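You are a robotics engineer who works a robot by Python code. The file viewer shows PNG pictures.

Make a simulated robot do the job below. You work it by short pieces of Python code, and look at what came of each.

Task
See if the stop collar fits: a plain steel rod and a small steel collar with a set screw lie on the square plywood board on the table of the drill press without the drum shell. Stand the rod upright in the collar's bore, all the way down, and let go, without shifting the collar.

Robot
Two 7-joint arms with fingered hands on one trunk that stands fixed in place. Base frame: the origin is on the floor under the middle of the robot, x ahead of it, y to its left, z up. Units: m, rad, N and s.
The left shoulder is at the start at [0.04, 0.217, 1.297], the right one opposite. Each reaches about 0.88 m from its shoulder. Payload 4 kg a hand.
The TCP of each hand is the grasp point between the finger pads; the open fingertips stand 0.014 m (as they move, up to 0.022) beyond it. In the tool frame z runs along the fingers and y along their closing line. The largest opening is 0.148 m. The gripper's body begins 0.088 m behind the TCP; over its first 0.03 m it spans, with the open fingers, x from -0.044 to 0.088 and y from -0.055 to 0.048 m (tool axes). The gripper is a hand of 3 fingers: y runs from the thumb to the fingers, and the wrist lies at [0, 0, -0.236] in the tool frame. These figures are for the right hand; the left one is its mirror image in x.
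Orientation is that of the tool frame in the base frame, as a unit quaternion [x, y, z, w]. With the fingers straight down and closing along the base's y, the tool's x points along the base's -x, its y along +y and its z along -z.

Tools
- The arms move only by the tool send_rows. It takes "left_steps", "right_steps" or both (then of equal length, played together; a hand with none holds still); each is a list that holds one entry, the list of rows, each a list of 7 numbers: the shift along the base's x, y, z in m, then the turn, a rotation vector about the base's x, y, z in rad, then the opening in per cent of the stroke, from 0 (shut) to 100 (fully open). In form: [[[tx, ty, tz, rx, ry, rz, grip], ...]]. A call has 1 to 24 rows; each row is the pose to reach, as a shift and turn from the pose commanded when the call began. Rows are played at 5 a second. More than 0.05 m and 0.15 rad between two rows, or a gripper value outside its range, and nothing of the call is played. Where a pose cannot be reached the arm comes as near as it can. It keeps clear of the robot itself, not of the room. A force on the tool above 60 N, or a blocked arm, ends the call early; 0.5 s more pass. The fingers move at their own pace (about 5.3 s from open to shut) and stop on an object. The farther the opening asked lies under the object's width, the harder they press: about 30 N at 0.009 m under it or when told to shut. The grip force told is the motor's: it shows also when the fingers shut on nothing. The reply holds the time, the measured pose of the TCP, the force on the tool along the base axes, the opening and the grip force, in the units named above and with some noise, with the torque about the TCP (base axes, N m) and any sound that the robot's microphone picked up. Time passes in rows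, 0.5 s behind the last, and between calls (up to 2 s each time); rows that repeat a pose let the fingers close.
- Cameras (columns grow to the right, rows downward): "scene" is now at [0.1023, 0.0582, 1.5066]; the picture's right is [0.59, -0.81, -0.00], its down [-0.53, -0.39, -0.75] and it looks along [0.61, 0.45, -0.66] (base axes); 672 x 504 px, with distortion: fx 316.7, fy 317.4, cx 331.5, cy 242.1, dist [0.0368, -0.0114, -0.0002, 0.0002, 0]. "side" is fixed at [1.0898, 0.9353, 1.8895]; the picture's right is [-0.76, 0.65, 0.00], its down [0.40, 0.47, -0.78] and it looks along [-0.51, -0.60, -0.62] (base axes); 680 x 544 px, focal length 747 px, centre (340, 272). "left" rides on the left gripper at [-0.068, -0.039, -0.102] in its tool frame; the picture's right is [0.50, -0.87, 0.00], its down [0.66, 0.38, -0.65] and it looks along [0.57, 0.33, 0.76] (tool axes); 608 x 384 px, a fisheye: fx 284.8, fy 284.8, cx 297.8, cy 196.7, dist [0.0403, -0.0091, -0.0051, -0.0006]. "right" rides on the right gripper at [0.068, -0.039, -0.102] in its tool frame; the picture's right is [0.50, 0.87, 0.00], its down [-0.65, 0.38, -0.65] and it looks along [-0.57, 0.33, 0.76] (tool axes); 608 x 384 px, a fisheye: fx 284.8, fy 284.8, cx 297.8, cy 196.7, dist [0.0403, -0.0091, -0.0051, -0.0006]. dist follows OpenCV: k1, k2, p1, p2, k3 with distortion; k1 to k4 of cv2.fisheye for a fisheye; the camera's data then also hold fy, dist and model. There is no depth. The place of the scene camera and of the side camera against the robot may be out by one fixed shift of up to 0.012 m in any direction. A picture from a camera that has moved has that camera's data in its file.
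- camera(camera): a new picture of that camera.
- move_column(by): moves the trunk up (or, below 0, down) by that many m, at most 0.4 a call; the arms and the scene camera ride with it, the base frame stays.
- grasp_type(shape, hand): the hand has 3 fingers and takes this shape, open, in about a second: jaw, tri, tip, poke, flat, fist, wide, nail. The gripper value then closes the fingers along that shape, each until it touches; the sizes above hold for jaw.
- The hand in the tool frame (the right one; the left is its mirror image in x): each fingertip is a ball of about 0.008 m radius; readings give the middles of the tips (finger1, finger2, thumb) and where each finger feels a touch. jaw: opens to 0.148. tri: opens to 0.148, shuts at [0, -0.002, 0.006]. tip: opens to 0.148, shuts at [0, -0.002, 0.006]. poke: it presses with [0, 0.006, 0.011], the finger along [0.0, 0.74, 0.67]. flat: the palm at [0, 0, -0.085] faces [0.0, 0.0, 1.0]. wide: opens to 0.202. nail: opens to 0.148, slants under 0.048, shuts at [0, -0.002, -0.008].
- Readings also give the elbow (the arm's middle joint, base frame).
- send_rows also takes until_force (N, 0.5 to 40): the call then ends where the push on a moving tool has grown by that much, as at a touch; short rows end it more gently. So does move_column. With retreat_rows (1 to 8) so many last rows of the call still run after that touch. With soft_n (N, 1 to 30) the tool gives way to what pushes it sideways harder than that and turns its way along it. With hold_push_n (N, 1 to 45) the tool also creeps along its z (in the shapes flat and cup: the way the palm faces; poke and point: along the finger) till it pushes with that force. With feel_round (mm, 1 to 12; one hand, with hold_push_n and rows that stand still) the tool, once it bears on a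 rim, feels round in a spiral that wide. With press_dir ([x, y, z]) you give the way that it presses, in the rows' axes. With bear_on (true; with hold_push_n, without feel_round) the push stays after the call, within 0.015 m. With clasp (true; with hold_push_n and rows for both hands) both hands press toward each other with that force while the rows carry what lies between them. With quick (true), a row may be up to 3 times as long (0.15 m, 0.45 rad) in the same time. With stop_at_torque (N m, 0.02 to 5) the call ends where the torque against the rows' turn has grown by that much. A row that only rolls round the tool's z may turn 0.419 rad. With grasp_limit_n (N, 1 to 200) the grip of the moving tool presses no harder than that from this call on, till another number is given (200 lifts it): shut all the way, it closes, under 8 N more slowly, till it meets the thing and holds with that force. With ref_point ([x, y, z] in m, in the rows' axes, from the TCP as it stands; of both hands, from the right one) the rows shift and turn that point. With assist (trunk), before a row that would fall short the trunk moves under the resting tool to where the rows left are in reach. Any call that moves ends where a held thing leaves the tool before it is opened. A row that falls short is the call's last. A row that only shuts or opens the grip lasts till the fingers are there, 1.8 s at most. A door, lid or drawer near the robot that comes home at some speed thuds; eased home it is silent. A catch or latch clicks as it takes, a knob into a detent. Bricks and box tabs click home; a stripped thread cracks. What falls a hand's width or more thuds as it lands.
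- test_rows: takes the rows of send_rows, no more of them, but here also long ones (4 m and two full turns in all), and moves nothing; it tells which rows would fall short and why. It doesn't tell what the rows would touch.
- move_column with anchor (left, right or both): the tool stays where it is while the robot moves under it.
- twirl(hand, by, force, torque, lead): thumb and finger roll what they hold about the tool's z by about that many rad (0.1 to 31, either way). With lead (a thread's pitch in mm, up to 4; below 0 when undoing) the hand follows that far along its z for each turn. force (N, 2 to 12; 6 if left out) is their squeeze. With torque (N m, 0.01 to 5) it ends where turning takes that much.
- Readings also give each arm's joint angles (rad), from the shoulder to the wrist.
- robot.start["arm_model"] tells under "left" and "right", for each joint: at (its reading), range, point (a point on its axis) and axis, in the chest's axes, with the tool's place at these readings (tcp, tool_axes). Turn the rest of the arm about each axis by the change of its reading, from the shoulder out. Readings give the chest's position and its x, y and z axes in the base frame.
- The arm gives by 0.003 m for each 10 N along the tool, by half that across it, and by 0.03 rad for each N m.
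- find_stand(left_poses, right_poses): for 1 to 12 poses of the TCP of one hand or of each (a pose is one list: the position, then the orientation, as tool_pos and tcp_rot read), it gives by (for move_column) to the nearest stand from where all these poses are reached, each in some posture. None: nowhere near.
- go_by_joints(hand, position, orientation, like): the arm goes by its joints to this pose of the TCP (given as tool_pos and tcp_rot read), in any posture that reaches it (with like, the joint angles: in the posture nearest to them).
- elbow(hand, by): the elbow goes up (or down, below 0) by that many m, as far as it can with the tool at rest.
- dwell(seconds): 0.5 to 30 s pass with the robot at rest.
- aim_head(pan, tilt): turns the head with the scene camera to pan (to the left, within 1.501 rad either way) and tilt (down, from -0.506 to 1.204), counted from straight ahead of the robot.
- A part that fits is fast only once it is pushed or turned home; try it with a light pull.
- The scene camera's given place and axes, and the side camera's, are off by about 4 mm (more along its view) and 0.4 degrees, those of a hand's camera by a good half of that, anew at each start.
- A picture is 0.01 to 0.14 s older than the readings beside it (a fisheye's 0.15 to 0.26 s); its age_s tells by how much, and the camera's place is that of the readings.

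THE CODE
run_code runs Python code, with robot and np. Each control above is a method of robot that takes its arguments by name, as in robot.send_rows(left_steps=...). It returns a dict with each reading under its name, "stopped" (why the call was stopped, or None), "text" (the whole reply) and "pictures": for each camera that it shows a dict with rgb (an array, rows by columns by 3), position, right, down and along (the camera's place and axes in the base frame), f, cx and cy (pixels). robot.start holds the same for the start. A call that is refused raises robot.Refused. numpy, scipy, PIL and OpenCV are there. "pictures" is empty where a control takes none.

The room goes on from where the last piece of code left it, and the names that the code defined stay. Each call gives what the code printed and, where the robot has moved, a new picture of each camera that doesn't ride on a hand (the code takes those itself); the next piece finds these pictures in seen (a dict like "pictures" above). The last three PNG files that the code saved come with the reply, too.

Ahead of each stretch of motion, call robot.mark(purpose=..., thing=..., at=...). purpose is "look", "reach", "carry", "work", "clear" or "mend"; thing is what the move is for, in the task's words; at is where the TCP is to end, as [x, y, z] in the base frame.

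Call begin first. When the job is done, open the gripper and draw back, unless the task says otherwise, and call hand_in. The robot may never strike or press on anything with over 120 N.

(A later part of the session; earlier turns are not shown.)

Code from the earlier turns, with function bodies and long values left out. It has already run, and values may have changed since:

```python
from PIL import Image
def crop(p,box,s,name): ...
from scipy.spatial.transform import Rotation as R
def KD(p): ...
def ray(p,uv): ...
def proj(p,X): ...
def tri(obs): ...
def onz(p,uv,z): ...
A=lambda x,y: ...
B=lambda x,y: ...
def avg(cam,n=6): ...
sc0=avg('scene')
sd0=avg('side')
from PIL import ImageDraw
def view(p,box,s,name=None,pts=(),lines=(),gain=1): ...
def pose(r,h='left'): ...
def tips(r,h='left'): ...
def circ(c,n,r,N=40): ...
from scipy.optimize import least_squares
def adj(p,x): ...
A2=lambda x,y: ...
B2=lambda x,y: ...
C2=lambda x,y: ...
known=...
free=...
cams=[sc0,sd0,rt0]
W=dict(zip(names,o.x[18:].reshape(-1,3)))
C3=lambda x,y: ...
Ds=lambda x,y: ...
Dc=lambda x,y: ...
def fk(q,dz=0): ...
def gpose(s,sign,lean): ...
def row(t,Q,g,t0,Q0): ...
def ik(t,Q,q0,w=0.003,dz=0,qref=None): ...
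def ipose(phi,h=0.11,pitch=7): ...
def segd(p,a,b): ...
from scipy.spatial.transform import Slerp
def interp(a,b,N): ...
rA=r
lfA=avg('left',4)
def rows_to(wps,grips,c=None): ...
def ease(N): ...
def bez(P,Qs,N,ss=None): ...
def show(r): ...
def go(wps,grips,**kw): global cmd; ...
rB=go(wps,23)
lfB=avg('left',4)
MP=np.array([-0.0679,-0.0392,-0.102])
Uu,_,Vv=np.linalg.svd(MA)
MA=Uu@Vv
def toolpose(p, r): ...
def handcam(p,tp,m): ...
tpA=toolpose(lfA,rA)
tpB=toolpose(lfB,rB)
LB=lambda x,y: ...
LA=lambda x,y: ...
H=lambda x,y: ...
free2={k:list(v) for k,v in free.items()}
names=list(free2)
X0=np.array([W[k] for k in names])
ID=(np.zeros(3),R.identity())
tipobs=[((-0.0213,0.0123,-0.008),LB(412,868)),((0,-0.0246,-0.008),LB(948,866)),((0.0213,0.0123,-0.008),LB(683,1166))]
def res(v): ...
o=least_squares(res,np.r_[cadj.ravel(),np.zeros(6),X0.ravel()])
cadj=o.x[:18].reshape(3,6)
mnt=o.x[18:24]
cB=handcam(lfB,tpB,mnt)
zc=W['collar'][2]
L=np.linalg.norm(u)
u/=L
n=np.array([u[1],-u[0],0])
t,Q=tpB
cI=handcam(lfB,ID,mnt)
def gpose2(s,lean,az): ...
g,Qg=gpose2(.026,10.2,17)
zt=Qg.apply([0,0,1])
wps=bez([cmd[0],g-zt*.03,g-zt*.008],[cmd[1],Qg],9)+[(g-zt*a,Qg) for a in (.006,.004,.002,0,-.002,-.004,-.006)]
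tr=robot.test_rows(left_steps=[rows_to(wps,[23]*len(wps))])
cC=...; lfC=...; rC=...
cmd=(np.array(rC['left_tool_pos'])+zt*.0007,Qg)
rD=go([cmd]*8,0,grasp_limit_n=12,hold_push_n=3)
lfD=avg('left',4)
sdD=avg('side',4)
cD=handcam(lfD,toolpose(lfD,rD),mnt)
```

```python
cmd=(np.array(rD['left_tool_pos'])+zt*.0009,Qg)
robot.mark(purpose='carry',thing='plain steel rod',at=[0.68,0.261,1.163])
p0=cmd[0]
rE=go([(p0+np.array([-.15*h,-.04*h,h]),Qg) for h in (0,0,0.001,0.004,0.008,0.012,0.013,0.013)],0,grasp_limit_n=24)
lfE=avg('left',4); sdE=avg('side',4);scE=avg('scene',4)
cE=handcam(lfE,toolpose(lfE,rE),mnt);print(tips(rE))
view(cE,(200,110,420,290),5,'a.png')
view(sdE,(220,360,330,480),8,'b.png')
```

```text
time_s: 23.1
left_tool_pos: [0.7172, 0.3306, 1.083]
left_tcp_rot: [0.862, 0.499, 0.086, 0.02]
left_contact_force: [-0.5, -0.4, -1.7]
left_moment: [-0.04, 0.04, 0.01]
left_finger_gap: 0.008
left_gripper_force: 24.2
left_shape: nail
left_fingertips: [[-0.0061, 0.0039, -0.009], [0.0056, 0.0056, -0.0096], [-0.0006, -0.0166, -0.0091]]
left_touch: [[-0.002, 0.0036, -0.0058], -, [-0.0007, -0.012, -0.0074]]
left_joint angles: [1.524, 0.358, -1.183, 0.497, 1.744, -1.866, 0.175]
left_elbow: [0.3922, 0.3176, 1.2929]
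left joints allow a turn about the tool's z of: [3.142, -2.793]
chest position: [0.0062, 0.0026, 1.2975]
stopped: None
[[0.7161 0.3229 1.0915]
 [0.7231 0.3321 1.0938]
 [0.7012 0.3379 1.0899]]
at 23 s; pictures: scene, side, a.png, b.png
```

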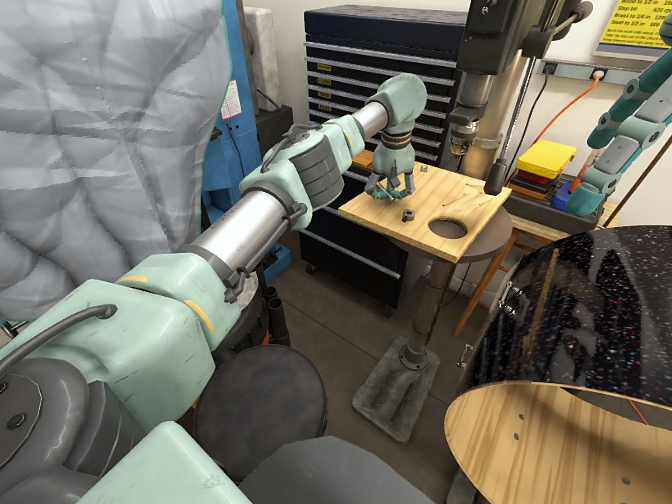

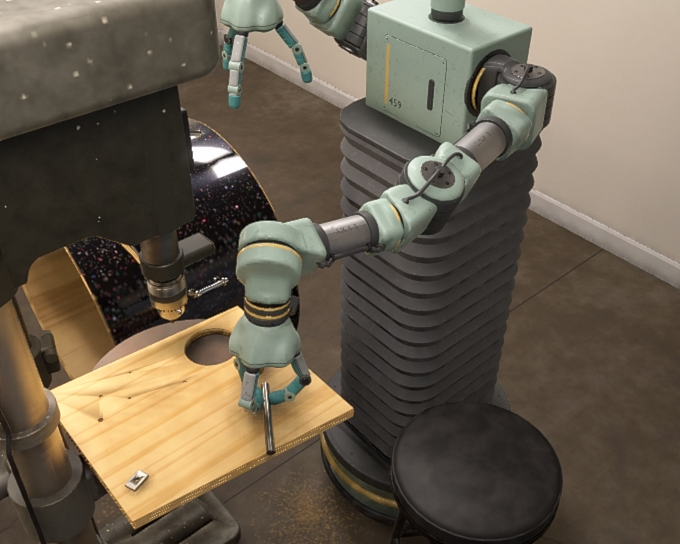

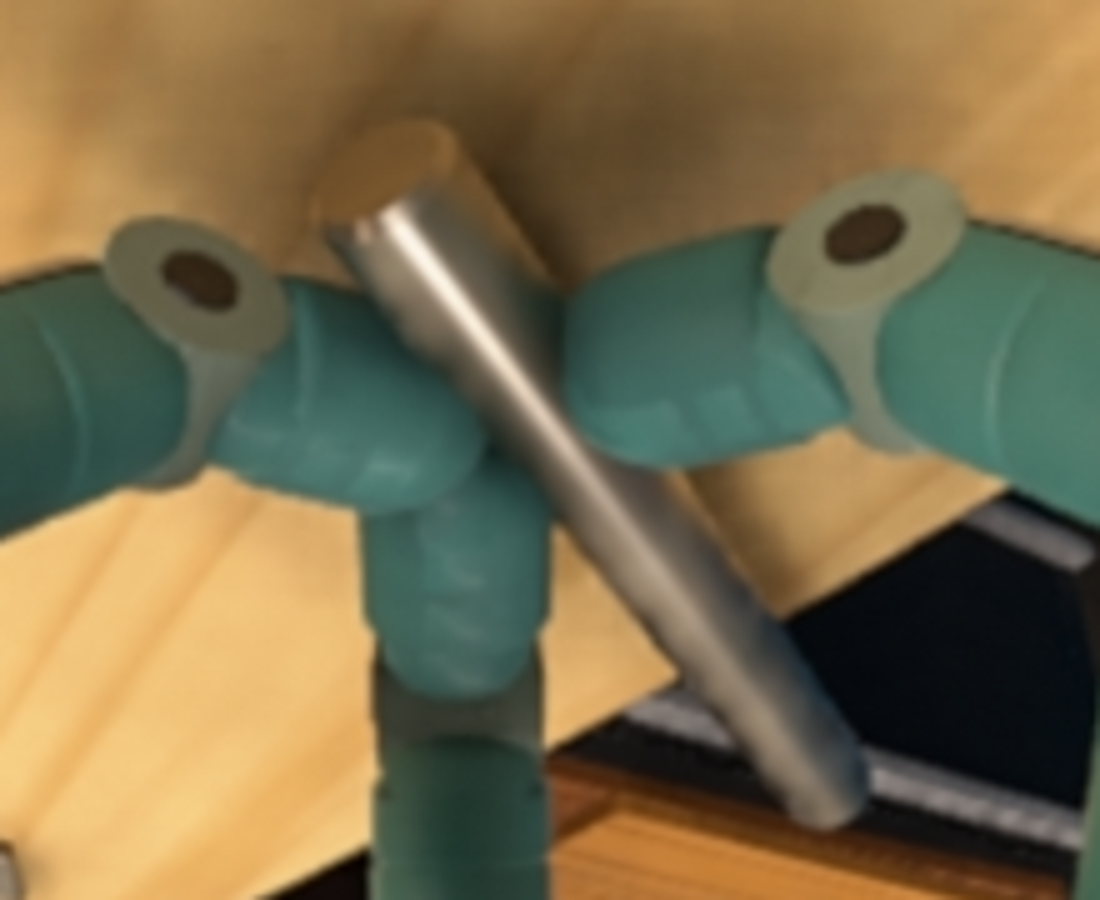

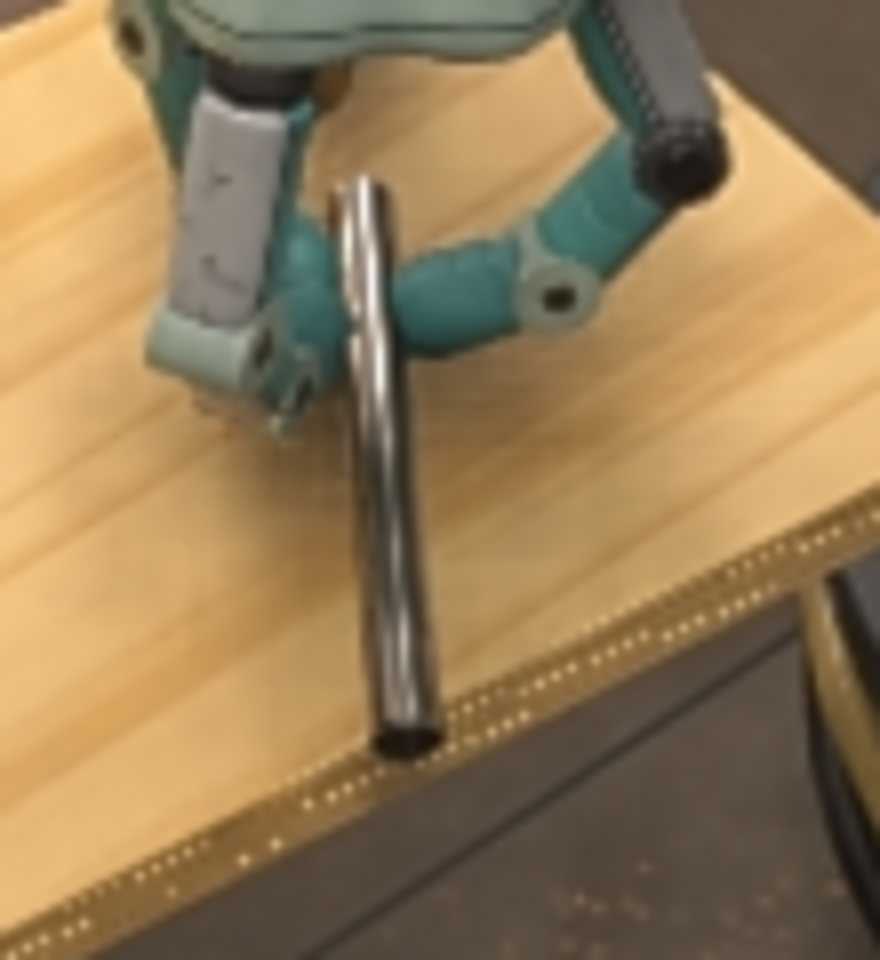

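```python
from scipy.ndimage import map_coordinates, gaussian_filter1d
def samp(img,P): return np.stack([map_coordinates(img[...,c],[P[...,1],P[...,0]],order=3,mode='nearest') for c in range(3)],-1)
def edges(p,uv,nrm,w=3.0):
    s=np.arange(-w,w+.01,.1);P=uv[:,None]+s[None,:,None]*nrm[:,None]
    I=samp(p['rgb'],P);G=np.linalg.norm(gaussian_filter1d(I,4,axis=1,order=1,mode='nearest'),axis=2)*10
    k=G.argmax(1);ok=(k>2)&(k<len(s)-3)
    return uv+s[k][:,None]*nrm,G.max(1)*ok
def fitring(c,X,r,w=3,sel=None):
    X=np.array(X,float)
    for it in range(3):
        a=np.linspace(0,2*np.pi,72,endpoint=False)
        if sel is not None: a=a[sel(a)]
        e=np.stack([np.cos(a),np.sin(a),0*a],1);uv=proj(c,X+r*e)
        tg=proj(c,X+r*np.stack([np.cos(a+.01),np.sin(a+.01),0*a],1))-uv;nr=np.stack([tg[:,1],-tg[:,0]],1);nr/=np.linalg.norm(nr,axis=1)[:,None]
        E,G=edges(c,uv,nr,w if it==0 else min(w,2));ok=G>4
        P=onz(c,E[ok],X[2])
        o=least_squares(lambda v:np.linalg.norm(P[:,:2]-v[:2],axis=1)-v[2],[X[0],X[1],r],loss='soft_l1',f_scale=.0001)
        X[:2]=o.x[:2];r=o.x[2]
    return X,r,np.median(abs(o.fun))
tpC=toolpose(lfC,rC)
cA=handcam(lfA,tpA,mnt);sd1=adj(sd0,cadj[1]);sc1=adj(sc0,cadj[0])
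cuv={}
for nm,c,uv in [(3,cA,LA(168,253)),(4,cB,LB(204.5,185)),(5,cC,H(310,104)),(1,sd1,B(325,201))]:
    X=onz(c,uv,zc);a=fitring(c,X,.0064,2);b=fitring(c,X,.0138,2);print(nm,a,b);cuv[nm]=proj(c,(a[0]+b[0])/2)
free2['collar']=[(0,A(399,412)),(2,C2(811,499))]+[(k,v) for k,v in cuv.items()]*2
free2['cnl']+=[(5,H(1120,245))];free2['cfl']+=[(5,H(456,618))];free2['rout']+=[(5,H(741,532))];free2['rin']+=[(5,H(553,292))]
X0=np.array([W[k] for k in names])
def res(v):
    cs=[adj(cams[i],v[6*i:6*i+6]) for i in range(3)];m=v[18:24];e=v[24:33].reshape(3,3)
    cs+=[handcam(lfA,(tp[0]+d,tp[1]),m) for tp,d in zip((tpA,tpB,tpC),e)]; X=v[33:].reshape(-1,3); r=list(e.ravel()/.0004)
    for i,(a,b) in enumerate([(.007,.007),(.007,.007),(.0015,.004),(.0015,.004)]): r+=list(v[6*i:6*i+3]/a)+list(v[6*i+3:6*i+6]/b)
    for c,P,uv in known: r+=list((proj(cs[c],P)-uv)/.8)
    for P,uv in tipobs: r+=list((proj(handcam(lfB,ID,m),P)-uv)/2)
    for k,P in zip(names,X):
        for c,uv in free2[k]: r+=list((proj(cs[c],P)-uv)/.5)
        if k in('rin','rout'): r.append((P[2]-1.0757)/.0007)
        if k in('cnl','cnr','cfl'): r.append((P[2]-1.0697)/.001)
    return np.array(r)
o=least_squares(res,np.r_[cadj.ravel(),mnt,np.zeros(9),X0.ravel()]); print(o.cost,o.x[:24].reshape(4,6),o.x[24:33])
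cadj=o.x[:18].reshape(3,6);mnt=o.x[18:24]; W.update(dict(zip(names,o.x[33:].reshape(-1,3))))
for k in names: print(k,W[k])
tpE=toolpose(lfE,rE);cE=handcam(lfE,tpE,mnt);sE=adj(sdE,cadj[1])
LE=lambda x,y:(200+x/5-.5,110+y/5-.5);SE=lambda x,y:(220+x/8-.5,360+y/8-.5)
a,ea=tri([(cE,LE(385,176)),(sE,SE(360,194))]);b,eb=tri([(cE,LE(828,790)),(sE,SE(407,738))])
print(a,ea,b,eb,np.linalg.norm(a-b))
ra,rb=[tpE[1].inv().apply(x-tpE[0]) for x in (a,b)];print(ra,rb,(rb-ra)/np.linalg.norm(rb-ra))
```

```text
3 (array([0.6806, 0.2607, 1.0821]), np.float64(0.005959205150622147), np.float64(0.00011834200784674714)) (array([0.6802, 0.2609, 1.0821]), np.float64(0.013906466260193808), np.float64(0.00013527585249537705))
4 (array([0.6804, 0.2611, 1.0821]), np.float64(0.0063210412215790775), np.float64(6.468091646606028e-06)) (array([0.6802, 0.2611, 1.0821]), np.float64(0.013910236003422605), np.float64(5.198065652399671e-05))
5 (array([0.6824, 0.2608, 1.0821]), np.float64(0.0065086123235213985), np.float64(3.117609764556649e-05)) (array([0.6823, 0.2609, 1.0821]), np.float64(0.014168222530574962), np.float64(3.535394334300886e-05))
1 (array([0.6805, 0.2607, 1.0821]), np.float64(0.0059324143835238), np.float64(0.0001219273682566478)) (array([0.6805, 0.2609, 1.0821]), np.float64(0.01397128374560989), np.float64(0.00020331229146354317))
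26.71341430712559 [[-0.0023  0.0018  0.0002 -0.0038 -0.0004 -0.0079]
 [-0.0008  0.0025  0.0007  0.0071 -0.0048 -0.0006]
 [ 0.0003  0.0015 -0.      0.0009 -0.0009  0.0031]
 [-0.0023 -0.0012 -0.0002  0.0004  0.0034 -0.0095]] [ 0.0001  0.      0.      0.0003  0.0001  0.0006 -0.0006 -0.0002 -0.0005]
collar [0.6808 0.2611 1.0827]
rin [0.7007 0.3119 1.0763]
rout [0.7602 0.414  1.0758]
cnl [0.6176 0.4127 1.0694]
cnr [0.6166 0.1252 1.0688]
cfl [0.9439 0.3733 1.0692]
cfr [0.9365 0.0992 1.0739]
[0.6961 0.3101 1.0892] [0.0002, 0.0002] [0.7602 0.4106 1.0873] [0.0004, 0.0004] 0.11917354878348492
[-0.027  -0.0071 -0.0107] [ 0.0907 -0.0028  0.0072] [0.9881 0.0357 0.1498]
at 23 s; pictures: none, as the robot has not moved
```

```python
def upright(ra,rb,phi):
    x=(rb-ra)/np.linalg.norm(rb-ra);z=np.array([0,0,1.])-x*x[2];z/=np.linalg.norm(z);Mt=np.array([x,np.cross(z,x),z]).T
    Z=np.array([np.cos(np.radians(phi)),np.sin(np.radians(phi)),0]);X=np.array([0,0,-1.])
    return R.from_matrix(np.array([X,np.cross(Z,X),Z]).T@Mt.T)
PHI=-50
Qi=upright(ra,rb,PHI);ti=W['collar']+[0,0,.014]-Qi.apply(rb)
N=24;ss=ease(N)
P_=bez([cmd[0],cmd[0]+[-.025,0,.07],ti+[-.005,.03,.02],ti],[cmd[1],Qi],N)
sl=Slerp([0,1],R.concatenate([cmd[1],Qi]))
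s2=np.clip((np.linspace(0,1,N+1)[1:]-.04)/.9,0,1);s2=s2*s2*(3-2*s2)
wps=[(p[0],sl(s)) for p,s in zip(P_,s2)]
body=[((0,0,-.11),.055),((0,0,-.17),.045),((0,0,-.236),.07),((-.075,-.043,-.11),.025)]+[((.062*np.cos(a),.062*np.sin(a),-.047),.015) for a in np.radians([30,150,270])]
boxes=[((.744,.187,1.195),(.80,.242,1.37)),((.70,.195,1.275),(.78,.235,1.31)),((.70,.16,1.355),(1,.26,1.6)),((.70,.1,1.15),(.76,.14,1.3)),((.616,.1,1.0),(.94,.413,1.07))]
def clear(t,Q): return [round(min(np.linalg.norm(np.maximum(0,np.maximum(np.array(l)-(t+Q.apply(p)),t+Q.apply(p)-np.array(h))))-r for p,r in body),3) for l,h in boxes]
pv=cmd
for t,Q in wps:
    print(t,t+Q.apply(rb),round((Q*pv[1].inv()).magnitude(),3),np.array(clear(t,Q)));pv=(t,Q)
print(robot.test_rows(left_steps=[rows_to(wps,[0]*N)])['text'])
print(robot.test_rows(left_steps=[rows_to(wps[1::2]+[(ti-[0,0,.03],Qi),(ti-[0,0,.03]-Qi.apply([0,0,.12]),Qi)],[0]*14)])['text'])
```

```text
[0.7176 0.331  1.0847] [0.7608 0.411  1.089 ] 0.0 [0.031 0.017 0.004 0.111 0.038]
[0.7165 0.331  1.0877] [0.7593 0.4113 1.0912] 0.013 [0.034 0.02  0.004 0.113 0.041]
[0.7149 0.3308 1.0925] [0.7563 0.4119 1.0936] 0.034 [0.04  0.027 0.008 0.114 0.045]
[0.7127 0.3304 1.0989] [0.752  0.4125 1.0961] 0.054 [0.048 0.037 0.015 0.115 0.05 ]
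[0.7102 0.3296 1.1065] [0.7467 0.4126 1.0986] 0.071 [0.045 0.051 0.025 0.117 0.056]
[0.7075 0.3282 1.115 ] [0.7405 0.4119 1.1009] 0.086 [0.04  0.067 0.039 0.12  0.062]
[0.7047 0.3263 1.1242] [0.7337 0.4099 1.103 ] 0.098 [0.038 0.07  0.055 0.123 0.069]
[0.7019 0.3237 1.1338] [0.7265 0.4063 1.1046] 0.109 [0.04  0.074 0.072 0.126 0.076]
[0.6992 0.3204 1.1433] [0.7192 0.4008 1.1058] 0.117 [0.043 0.065 0.09  0.13  0.082]
[0.6967 0.3164 1.1526] [0.712  0.3934 1.1066] 0.123 [0.046 0.059 0.101 0.134 0.089]
[0.6945 0.3118 1.1613] [0.7052 0.384  1.107 ] 0.127 [0.05  0.055 0.101 0.139 0.095]
[0.6926 0.3068 1.1692] [0.6991 0.3729 1.107 ] 0.129 [0.054 0.054 0.099 0.143 0.094]
[0.691  0.3014 1.176 ] [0.6937 0.3604 1.1068] 0.129 [0.058 0.055 0.095 0.147 0.093]
[0.6898 0.2958 1.1817] [0.6892 0.3469 1.1063] 0.126 [0.062 0.057 0.092 0.15  0.09 ]
[0.689  0.2902 1.186 ] [0.6856 0.333  1.1057] 0.121 [0.065 0.059 0.091 0.153 0.086]
[0.6885 0.2847 1.189 ] [0.683  0.319  1.1049] 0.114 [0.068 0.062 0.091 0.156 0.082]
[0.6883 0.2795 1.1908] [0.6813 0.3057 1.1039] 0.104 [0.071 0.064 0.093 0.154 0.077]
[0.6883 0.2747 1.1915] [0.6804 0.2935 1.1028] 0.093 [0.072 0.065 0.095 0.148 0.072]
[0.6885 0.2705 1.1914] [0.68   0.2828 1.1016] 0.079 [0.074 0.066 0.098 0.142 0.067]
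[0.6887 0.2669 1.1906] [0.68   0.274  1.1002] 0.063 [0.074 0.067 0.101 0.138 0.062]
[0.6891 0.264  1.1895] [0.6803 0.2674 1.099 ] 0.045 [0.074 0.068 0.103 0.134 0.059]
[0.6893 0.2618 1.1884] [0.6805 0.2632 1.0978] 0.024 [0.074 0.068 0.105 0.132 0.057]
[0.6895 0.2605 1.1876] [0.6807 0.2616 1.097 ] 0.004 [0.073 0.067 0.105 0.13  0.056]
[0.6896 0.2601 1.1873] [0.6808 0.2611 1.0967] 0.0 [0.072 0.067 0.105 0.13  0.055]
every row is in reach
left fingertips at the last pose, as now bent (base frame): [[0.688, 0.27, 1.194], [0.687, 0.271, 1.183], [0.671, 0.257, 1.189]]
every row is in reach
left fingertips at the last pose, as now bent (base frame): [[0.611, 0.361, 1.182], [0.611, 0.362, 1.171], [0.595, 0.348, 1.177]]
at 23 s; pictures: scene, side
```

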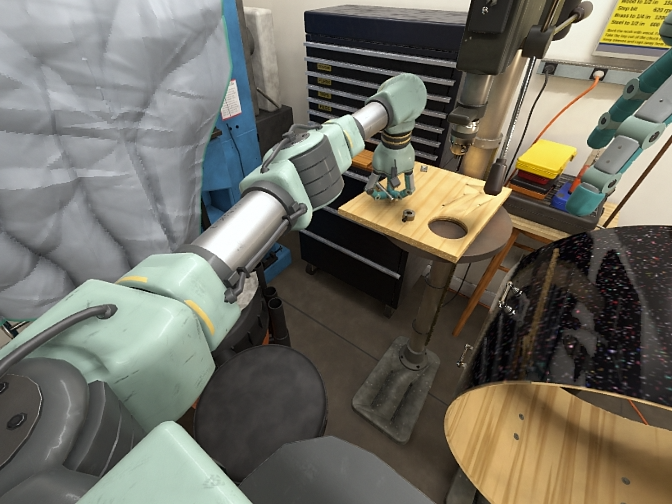

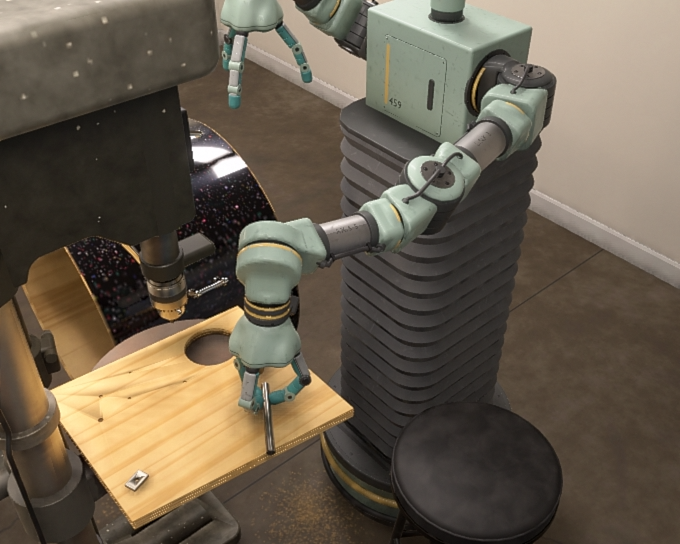

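```python
robot.mark(purpose='carry',thing='plain steel rod',at=(ti-[0,0,.027]).tolist())
rF=go(wps,0)
lfF=avg('left',8); sdF=avg('side',8);scF=avg('scene',8);rtF=avg('right',8)
tpF=toolpose(lfF,rF);cF=handcam(lfF,tpF,mnt);sF=adj(sdF,cadj[1])
print(tpF[0]-cmd[0],(tpF[1]*cmd[1].inv()).as_rotvec())
pts=[W['collar'],tpF[0]+tpF[1].apply(ra),tpF[0]+tpF[1].apply(rb)]
view(cF,(200,110,450,330),5,'a.png',pts=pts)
view(sF,(200,270,310,390),8,'b.png',pts=pts)
i1=view(scF,(380,140,440,230),10);i2=view(rtF,(335,205,405,295),10)
im=Image.new('RGB',(1300,900));im.paste(i1,(0,0));im.paste(i2,(600,0));im.save('c.png')
```

```text
time_s: 29.1
left_tool_pos: [0.6893, 0.26, 1.1849]
left_tcp_rot: [0.308, 0.694, -0.286, 0.584]
left_contact_force: [0.8, 0.4, -0.4]
left_moment: [0.01, 0.0, -0.03]
left_finger_gap: 0.008
left_gripper_force: 24.1
left_shape: nail
left_fingertips: [[-0.0061, 0.0039, -0.009], [0.0056, 0.0056, -0.0096], [-0.0006, -0.0166, -0.0091]]
left_touch: [[-0.002, 0.0038, -0.0064], -, [-0.0006, -0.0119, -0.007]]
left_joint angles: [0.913, 0.803, -0.574, 1.333, 2.255, -0.939, 0.906]
left_elbow: [0.2612, 0.4663, 1.1541]
left joints allow a turn about the tool's z of: [4.189, -2.443]
chest position: [0.0063, 0.002, 1.2964]
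stopped: None
[-0.0004 -0.     -0.0022] [ 0.0013  0.0039 -0.0004]
at 29 s; pictures: scene, side, a.png, b.png, c.png
```

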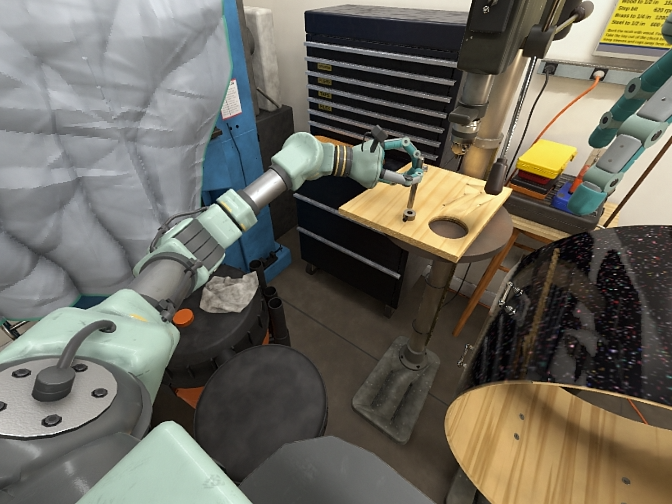

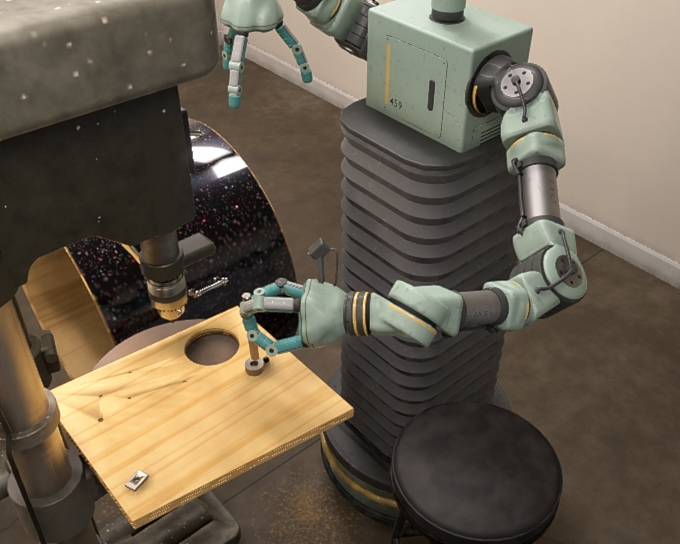

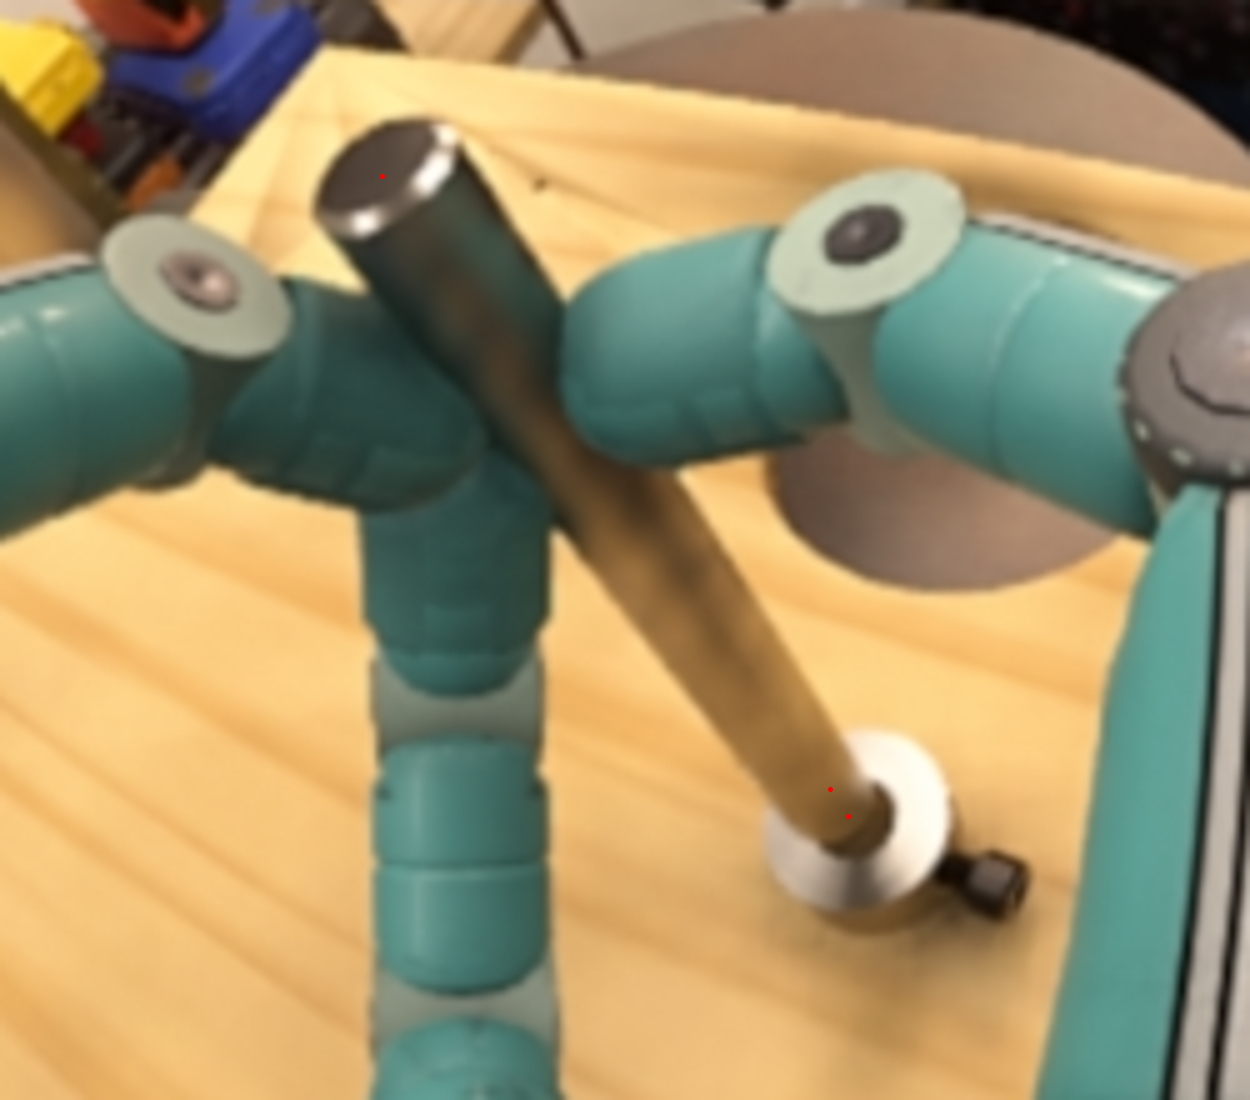

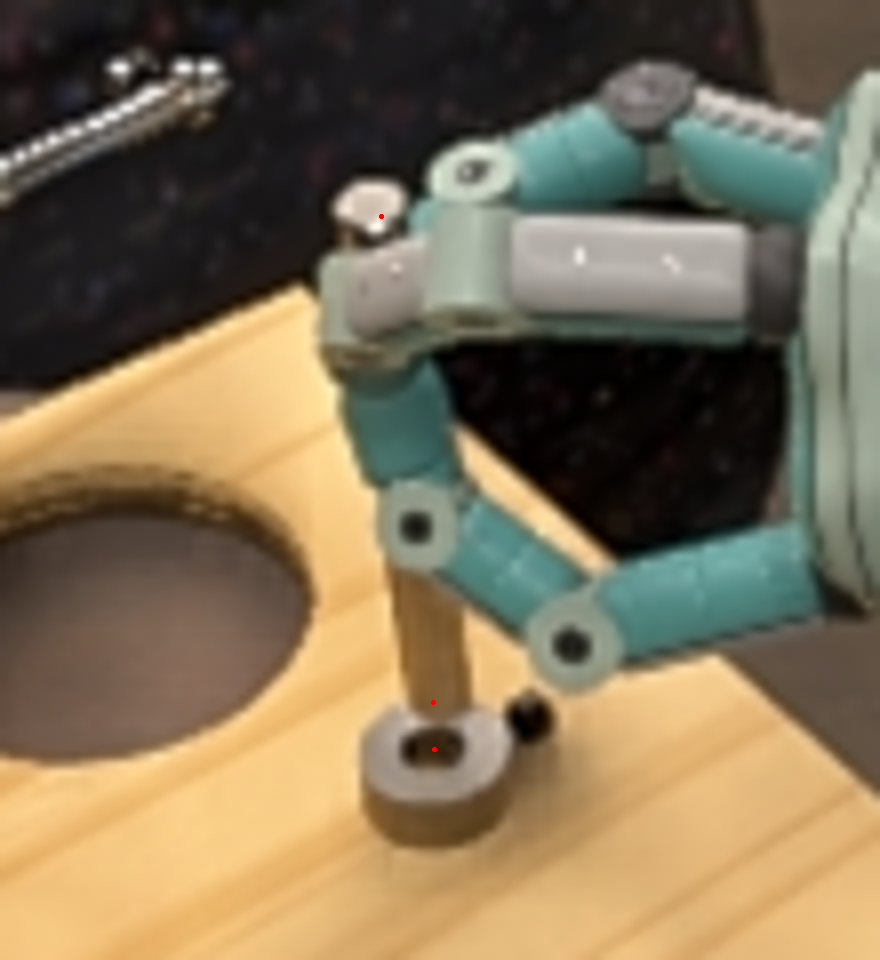

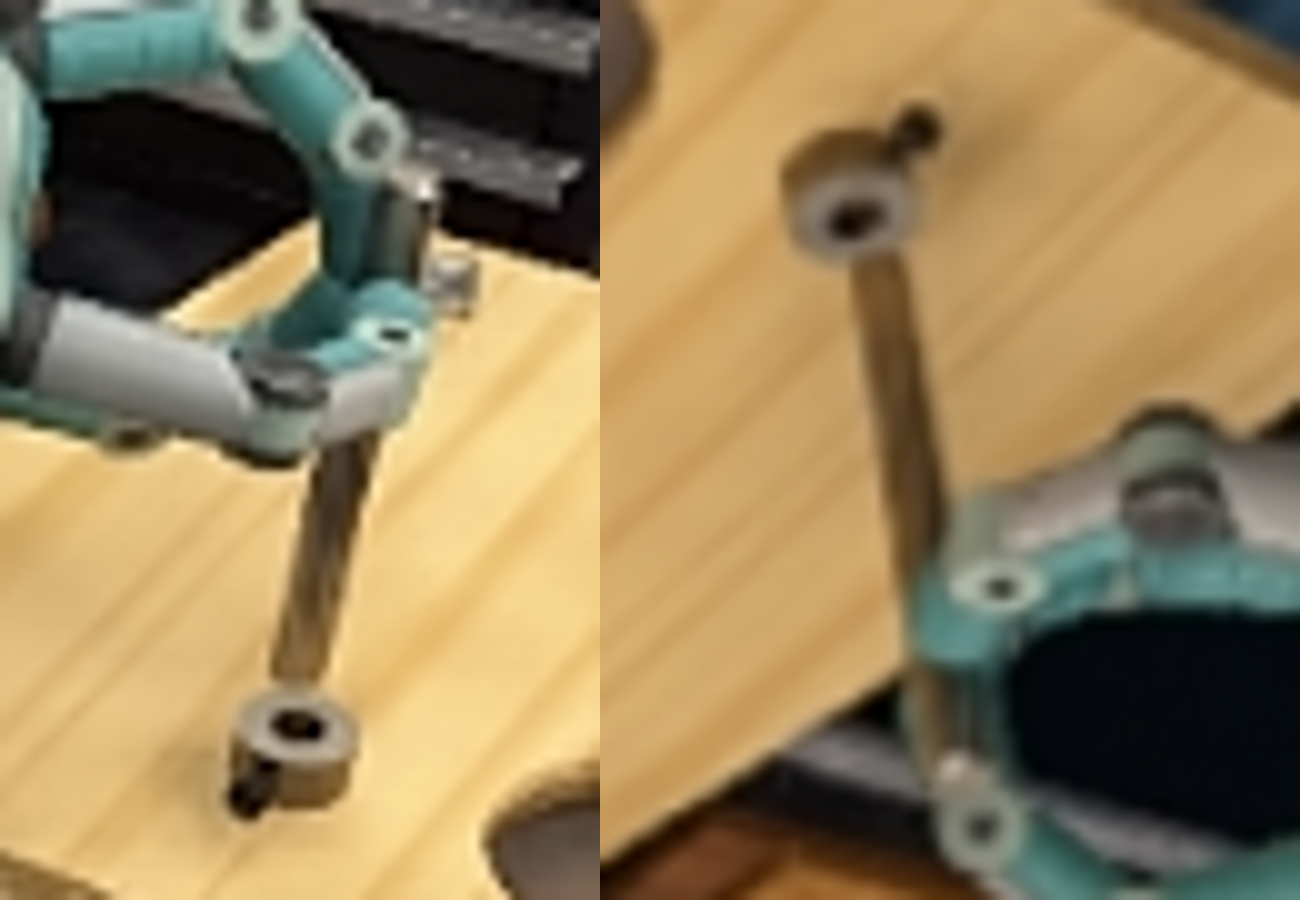

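```python
COL=W['collar'].copy()
def occl(c,P,a,b,m=.0075):
    # is P hidden by (or close beside) the rod a-b in camera c
    out=[]
    S_=a+(b-a)*np.linspace(0,1,60)[:,None]
    for X in P:
        d=X-c['position'];d/=np.linalg.norm(d);v=S_-c['position']
        out.append(np.min(np.linalg.norm(v-(v@d)[:,None]*d,axis=1))<m)
    return np.array(out)
def collar_fit(c,uv0,a,b,w=2.0,verbose=True):
    X=onz(c,uv0,COL[2]);rr=np.array([.0063,.0139])
    for it in range(3):
        PP=[];EE=[]
        for r in rr:
            an=np.linspace(0,2*np.pi,72,endpoint=False);f=lambda an:X+r*np.stack([np.cos(an),np.sin(an),0*an],1)
            if a is not None: an=an[~occl(c,f(an)-X+COL,a,b)]
            if len(an)<3: PP.append(np.zeros((0,3)));continue
            uv=proj(c,f(an));tg=proj(c,f(an+.01))-uv;nr=np.stack([tg[:,1],-tg[:,0]],1);nr/=np.linalg.norm(nr,axis=1)[:,None]
            E,G=edges(c,uv,nr,w);E=E[G>6];EE.append(E);PP.append(onz(c,E,X[2]).reshape(-1,3) if len(E) else np.zeros((0,3)))
        o=least_squares(lambda v:np.r_[np.linalg.norm(PP[0][:,:2]-v[:2],axis=1)-v[2],np.linalg.norm(PP[1][:,:2]-v[:2],axis=1)-v[3],.3*(v[2]-.0063)],np.r_[X[:2],rr],loss='soft_l1',f_scale=.0002)
        X[:2]=o.x[:2];rr=o.x[2:]
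    if verbose: print('  collar',(X-COL)[:2]*1e3,rr*1e3,[len(p) for p in PP],round(np.median(abs(o.fun))*1e3,3))
    return X,np.vstack(EE)
def rod_edges(c,a,b,rngs,w=2.5):
    out=[];ax=(b-a)/np.linalg.norm(b-a)
    for sg in (1,-1):
        s=np.concatenate([np.arange(l,h,.002) for l,h in rngs]);P=b-s[:,None]*ax
        v=P-c['position'];sd_=np.cross(ax,v);sd_/=np.linalg.norm(sd_,axis=1)[:,None]
        uv=proj(c,P+sg*.006*sd_);tg=proj(c,P+sg*.006*sd_+.001*ax)-uv;nr=np.stack([tg[:,1],-tg[:,0]],1);nr/=np.linalg.norm(nr,axis=1)[:,None]
        E,G=edges(c,uv,nr,w);out.append(E[G>5])
    return out
def rod_fit(V,a,b,use=None):
    for it in range(2):
        EE=[rod_edges(c,a,b,rg) for c,rg in V];DD=[[ray(c,e) for e in E] for (c,_),E in zip(V,EE)]
        def f(v,split=False):
            A_=np.r_[v[:2],a[2]];B_=np.r_[v[2:4],b[2]];ax=(B_-A_)/np.linalg.norm(B_-A_);r=[]
            for i,((c,_),D) in enumerate(zip(V,DD)):
                rr=[]
                for sg,d in zip((1,-1),D):
                    m=np.cross(ax,d);m/=np.linalg.norm(m,axis=1)[:,None];rr.append(m@(c['position']-B_)-sg*v[4+i])
                r.append(np.concatenate(rr))
            return r if split else np.concatenate([x*w for x,w in zip(r,WT)])
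        o=least_squares(f,np.r_[a[:2],b[:2],[.006]*len(V)],loss='soft_l1',f_scale=.0002,x_scale=.001)
        a=np.r_[o.x[:2],a[2]];b=np.r_[o.x[2:4],b[2]]
    print('top',(a-COL)*1e3,'bottom',(b-COL)*1e3,'radii',o.x[4:]*1e3,'res',[(round(np.median(x)*1e3,2),round(np.std(x)*1e3,2)) for x in f(o.x,True)])
    return a,b,EE
a0,b0=pts[1],pts[2]
CS=[cF,sF,adj(scF,cadj[0]),adj(rtF,cadj[2])]
uv0=[(200+858/5-.5,110+819/5-.5),(200+433/8-.5,270+748/8-.5),(380+29.7-.5,140+72.5-.5),(335+25.5-.5,205+21.6-.5)]
CE=[]
for i,c in enumerate(CS):
    X,E=collar_fit(c,uv0[i],a0,b0);c=dict(c);c['position']=c['position']+COL-X;CS[i]=c;CE.append(E)
RG=[[(.012,.055),(.106,.116)],[(.005,.034),(.106,.112)],[(.004,.055),(.100,.113)],[(.008,.055),(.09,.112)]]
WT=[2,1,.7,.7]
a1,b1,EE=rod_fit(list(zip(CS,RG)),a0,b0)
def panel(CS,CE,EE,boxes_,name):
    ims=[]
    for c,ce,ee,(bx,s) in zip(CS,CE,EE,boxes_):
        im=view(c,bx,s);d=ImageDraw.Draw(im)
        for uv in np.vstack([ce]+list(ee)):
            x,y=(uv[0]+.5-bx[0])*s,(uv[1]+.5-bx[1])*s;d.ellipse([x-1,y-1,x+1,y+1],fill='red')
        ims.append(im)
    im=Image.new('RGB',(sum(i.width for i in ims),max(i.height for i in ims)));x=0
    for i in ims: im.paste(i,(x,0));x+=i.width
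    im.save(name)
BX=[((255,125,410,305),6),((232,286,274,382),11),((396,150,432,226),13),((350,212,382,292),12)]
panel(CS[:1],CE[:1],EE[:1],BX[:1],'a.png');panel(CS[1:],CE[1:],EE[1:],BX[1:],'b.png')
print('top tri',tri([(CS[0],LE(383,172)),(CS[1],(200+370/8-.5,270+205/8-.5))])[0]-COL)
```

```text
collar [-1.1168 -0.0557] [ 6.1388 13.8369] [34, 57] 0.143
  collar [-0.01   -0.3464] [ 5.9513 14.1765] [51, 59] 0.218
  collar [-1.5421 -0.5103] [ 5.8824 14.0308] [58, 59] 0.029
  collar [0.0608 0.3976] [ 5.6228 14.076 ] [52, 59] 0.283
top [  0.7037  -0.0914 131.0371] bottom [-0.9133  2.267  11.8646] radii [6.0465 6.2145 5.9941 6.0272] res [(np.float64(0.01), np.float64(0.08)), (np.float64(0.01), np.float64(1.15)), (np.float64(-0.25), np.float64(1.1)), (np.float64(0.33), np.float64(1.67))]
top tri [ 0.0006 -0.0008  0.1322]
at 29 s; pictures: a.png, b.png
```

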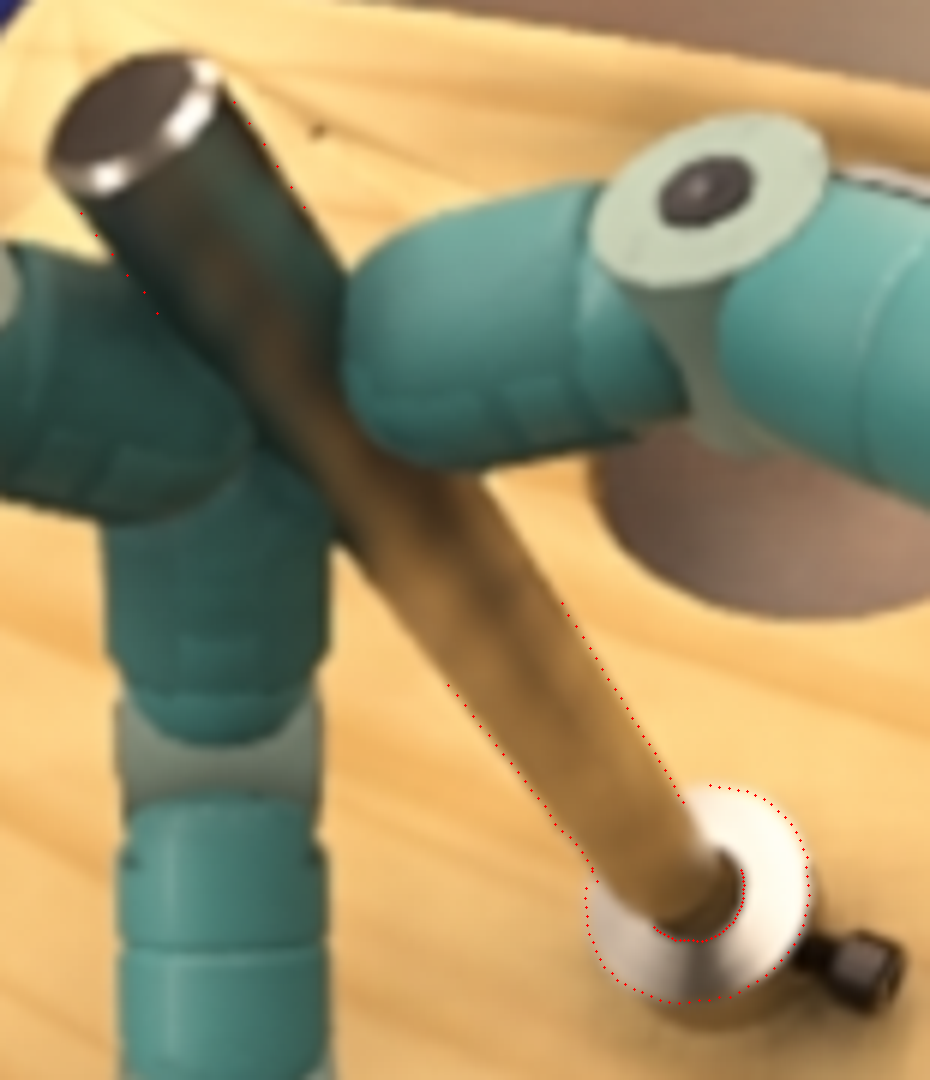

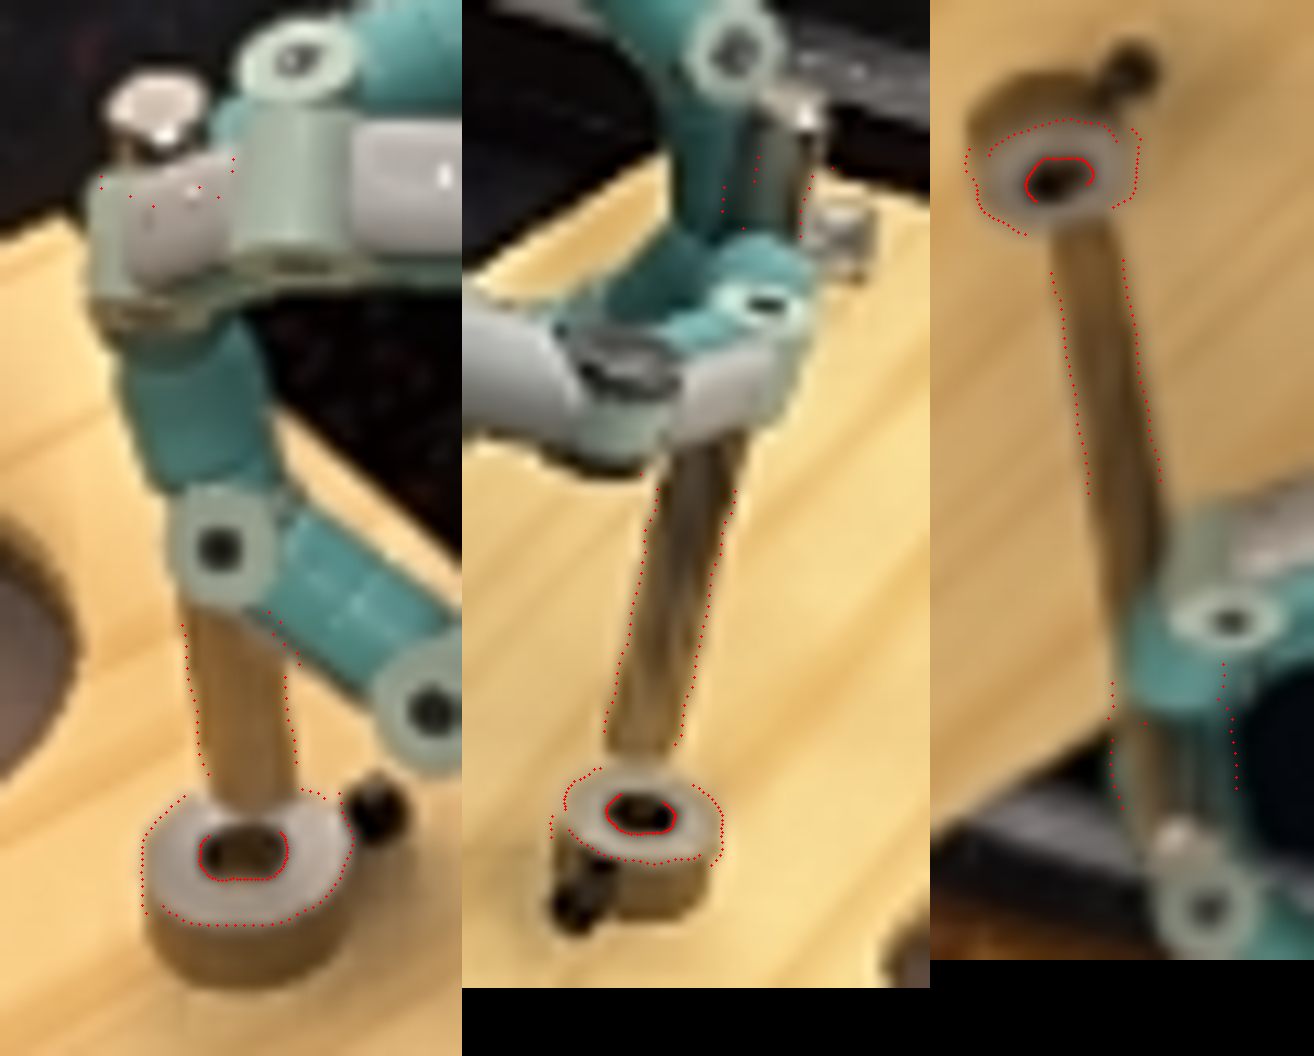

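```python
def measure(CS,RG,top,b,WT=(2,1.2,.7,.7)):
    rowsA=[];rhs=[];EE=[]
    for c,rg in zip(CS,RG):
        E=rod_edges(c,top,b,rg,2.0);EE.append(E);D=[ray(c,e) for e in E]
        v=COL-c['position'];lat=np.array([-v[1],v[0],0]);lat/=np.linalg.norm(lat)
        def f(x,free=False):
            B_=b+x[0]*lat;A_=top+(x[2]*lat if free else 0);ax=(B_-A_)/np.linalg.norm(B_-A_);rr=[]
            for sg,d in zip((1,-1),D):
                m=np.cross(ax,d);m/=np.linalg.norm(m,axis=1)[:,None];rr.append(m@(c['position']-B_)-sg*x[1])
            return np.concatenate(rr)
        o=least_squares(f,[0,.006],loss='soft_l1',f_scale=.0002,x_scale=.001);o2=least_squares(f,[0,.006,0],args=(True,),x_scale=.001)
        off=(b-COL)@lat+o.x[0];rowsA.append(lat[:2]);rhs.append(off)
        print('  lat',lat[:2],'off',round(off*1e3,2),'r',round(o.x[1]*1e3,2),'sd',round(np.std(o.fun)*1e3,2),'free top',round(o2.x[2]*1e3,2))
    w=np.array(WT[:len(CS)]);x=np.linalg.lstsq(np.array(rowsA)*w[:,None],np.array(rhs)*w,rcond=None)[0]
    print('top',(top-COL)*1e3,'bottom',x*1e3,'resid',(np.array(rowsA)@x-rhs)*1e3)
    return np.r_[COL[:2]+x,b[2]],EE
def blob(c,uv,rad=6):
    x0,y0=int(round(uv[0])),int(round(uv[1]));I=c['rgb'][y0-5:y0+4,x0-rad:x0+rad+1,0];m=np.clip((I-50)/140,0,1)
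    yy,xx=np.mgrid[y0-5:y0+4,x0-rad:x0+rad+1];return np.array([(m*xx).sum(),(m*yy).sum()])/m.sum()
uvs=blob(CS[1],(245.7,295.1),5);print(uvs)
top,e=tri([(CS[0],LE(384,173)),(CS[1],uvs)]);print(top-COL,e)
d=ray(CS[0],LE(384,173));top=CS[0]['position']+d*((top-CS[0]['position'])@d)
RG=[[(.014,.065)],[(.005,.027)],[(.005,.052)],[(.010,.055)]]
b2,EE=measure(CS,RG,top,b1)
ax=(b2-top)/np.linalg.norm(b2-top)
view(CS[0],(255,125,310,180),16,'a.png',pts=[top],lines=[circ(top,ax,.005),circ(top+ax*.001,ax,.006)])
view(CS[0],(340,240,410,305),14,'b.png',pts=[b2,COL],lines=[circ(b2,ax,.005),circ(b2-ax*.001,ax,.006),circ(COL,[0,0,1],.0064),circ(COL,[0,0,1],.014)])
```

```text
[246.0246 295.2141]
[ 0.0003 -0.0006  0.1322] [0.001, 0.001]
  lat [0.4931 0.8699] off 1.53 r 6.06 sd 0.07 free top 0.05
  lat [ 0.8564 -0.5164] off -1.9 r 6.17 sd 0.45 free top -0.39
  lat [-0.3276  0.9448] off 2.68 r 6.0 sd 0.31 free top 1.09
  lat [-0.7327  0.6805] off 1.5 r 5.59 sd 0.29 free top -1.27
top [  0.2559   0.0613 131.5558] bottom [-0.7724  2.2096] resid [ 0.0122  0.1015 -0.336   0.5657]
at 29 s; pictures: a.png, b.png
```

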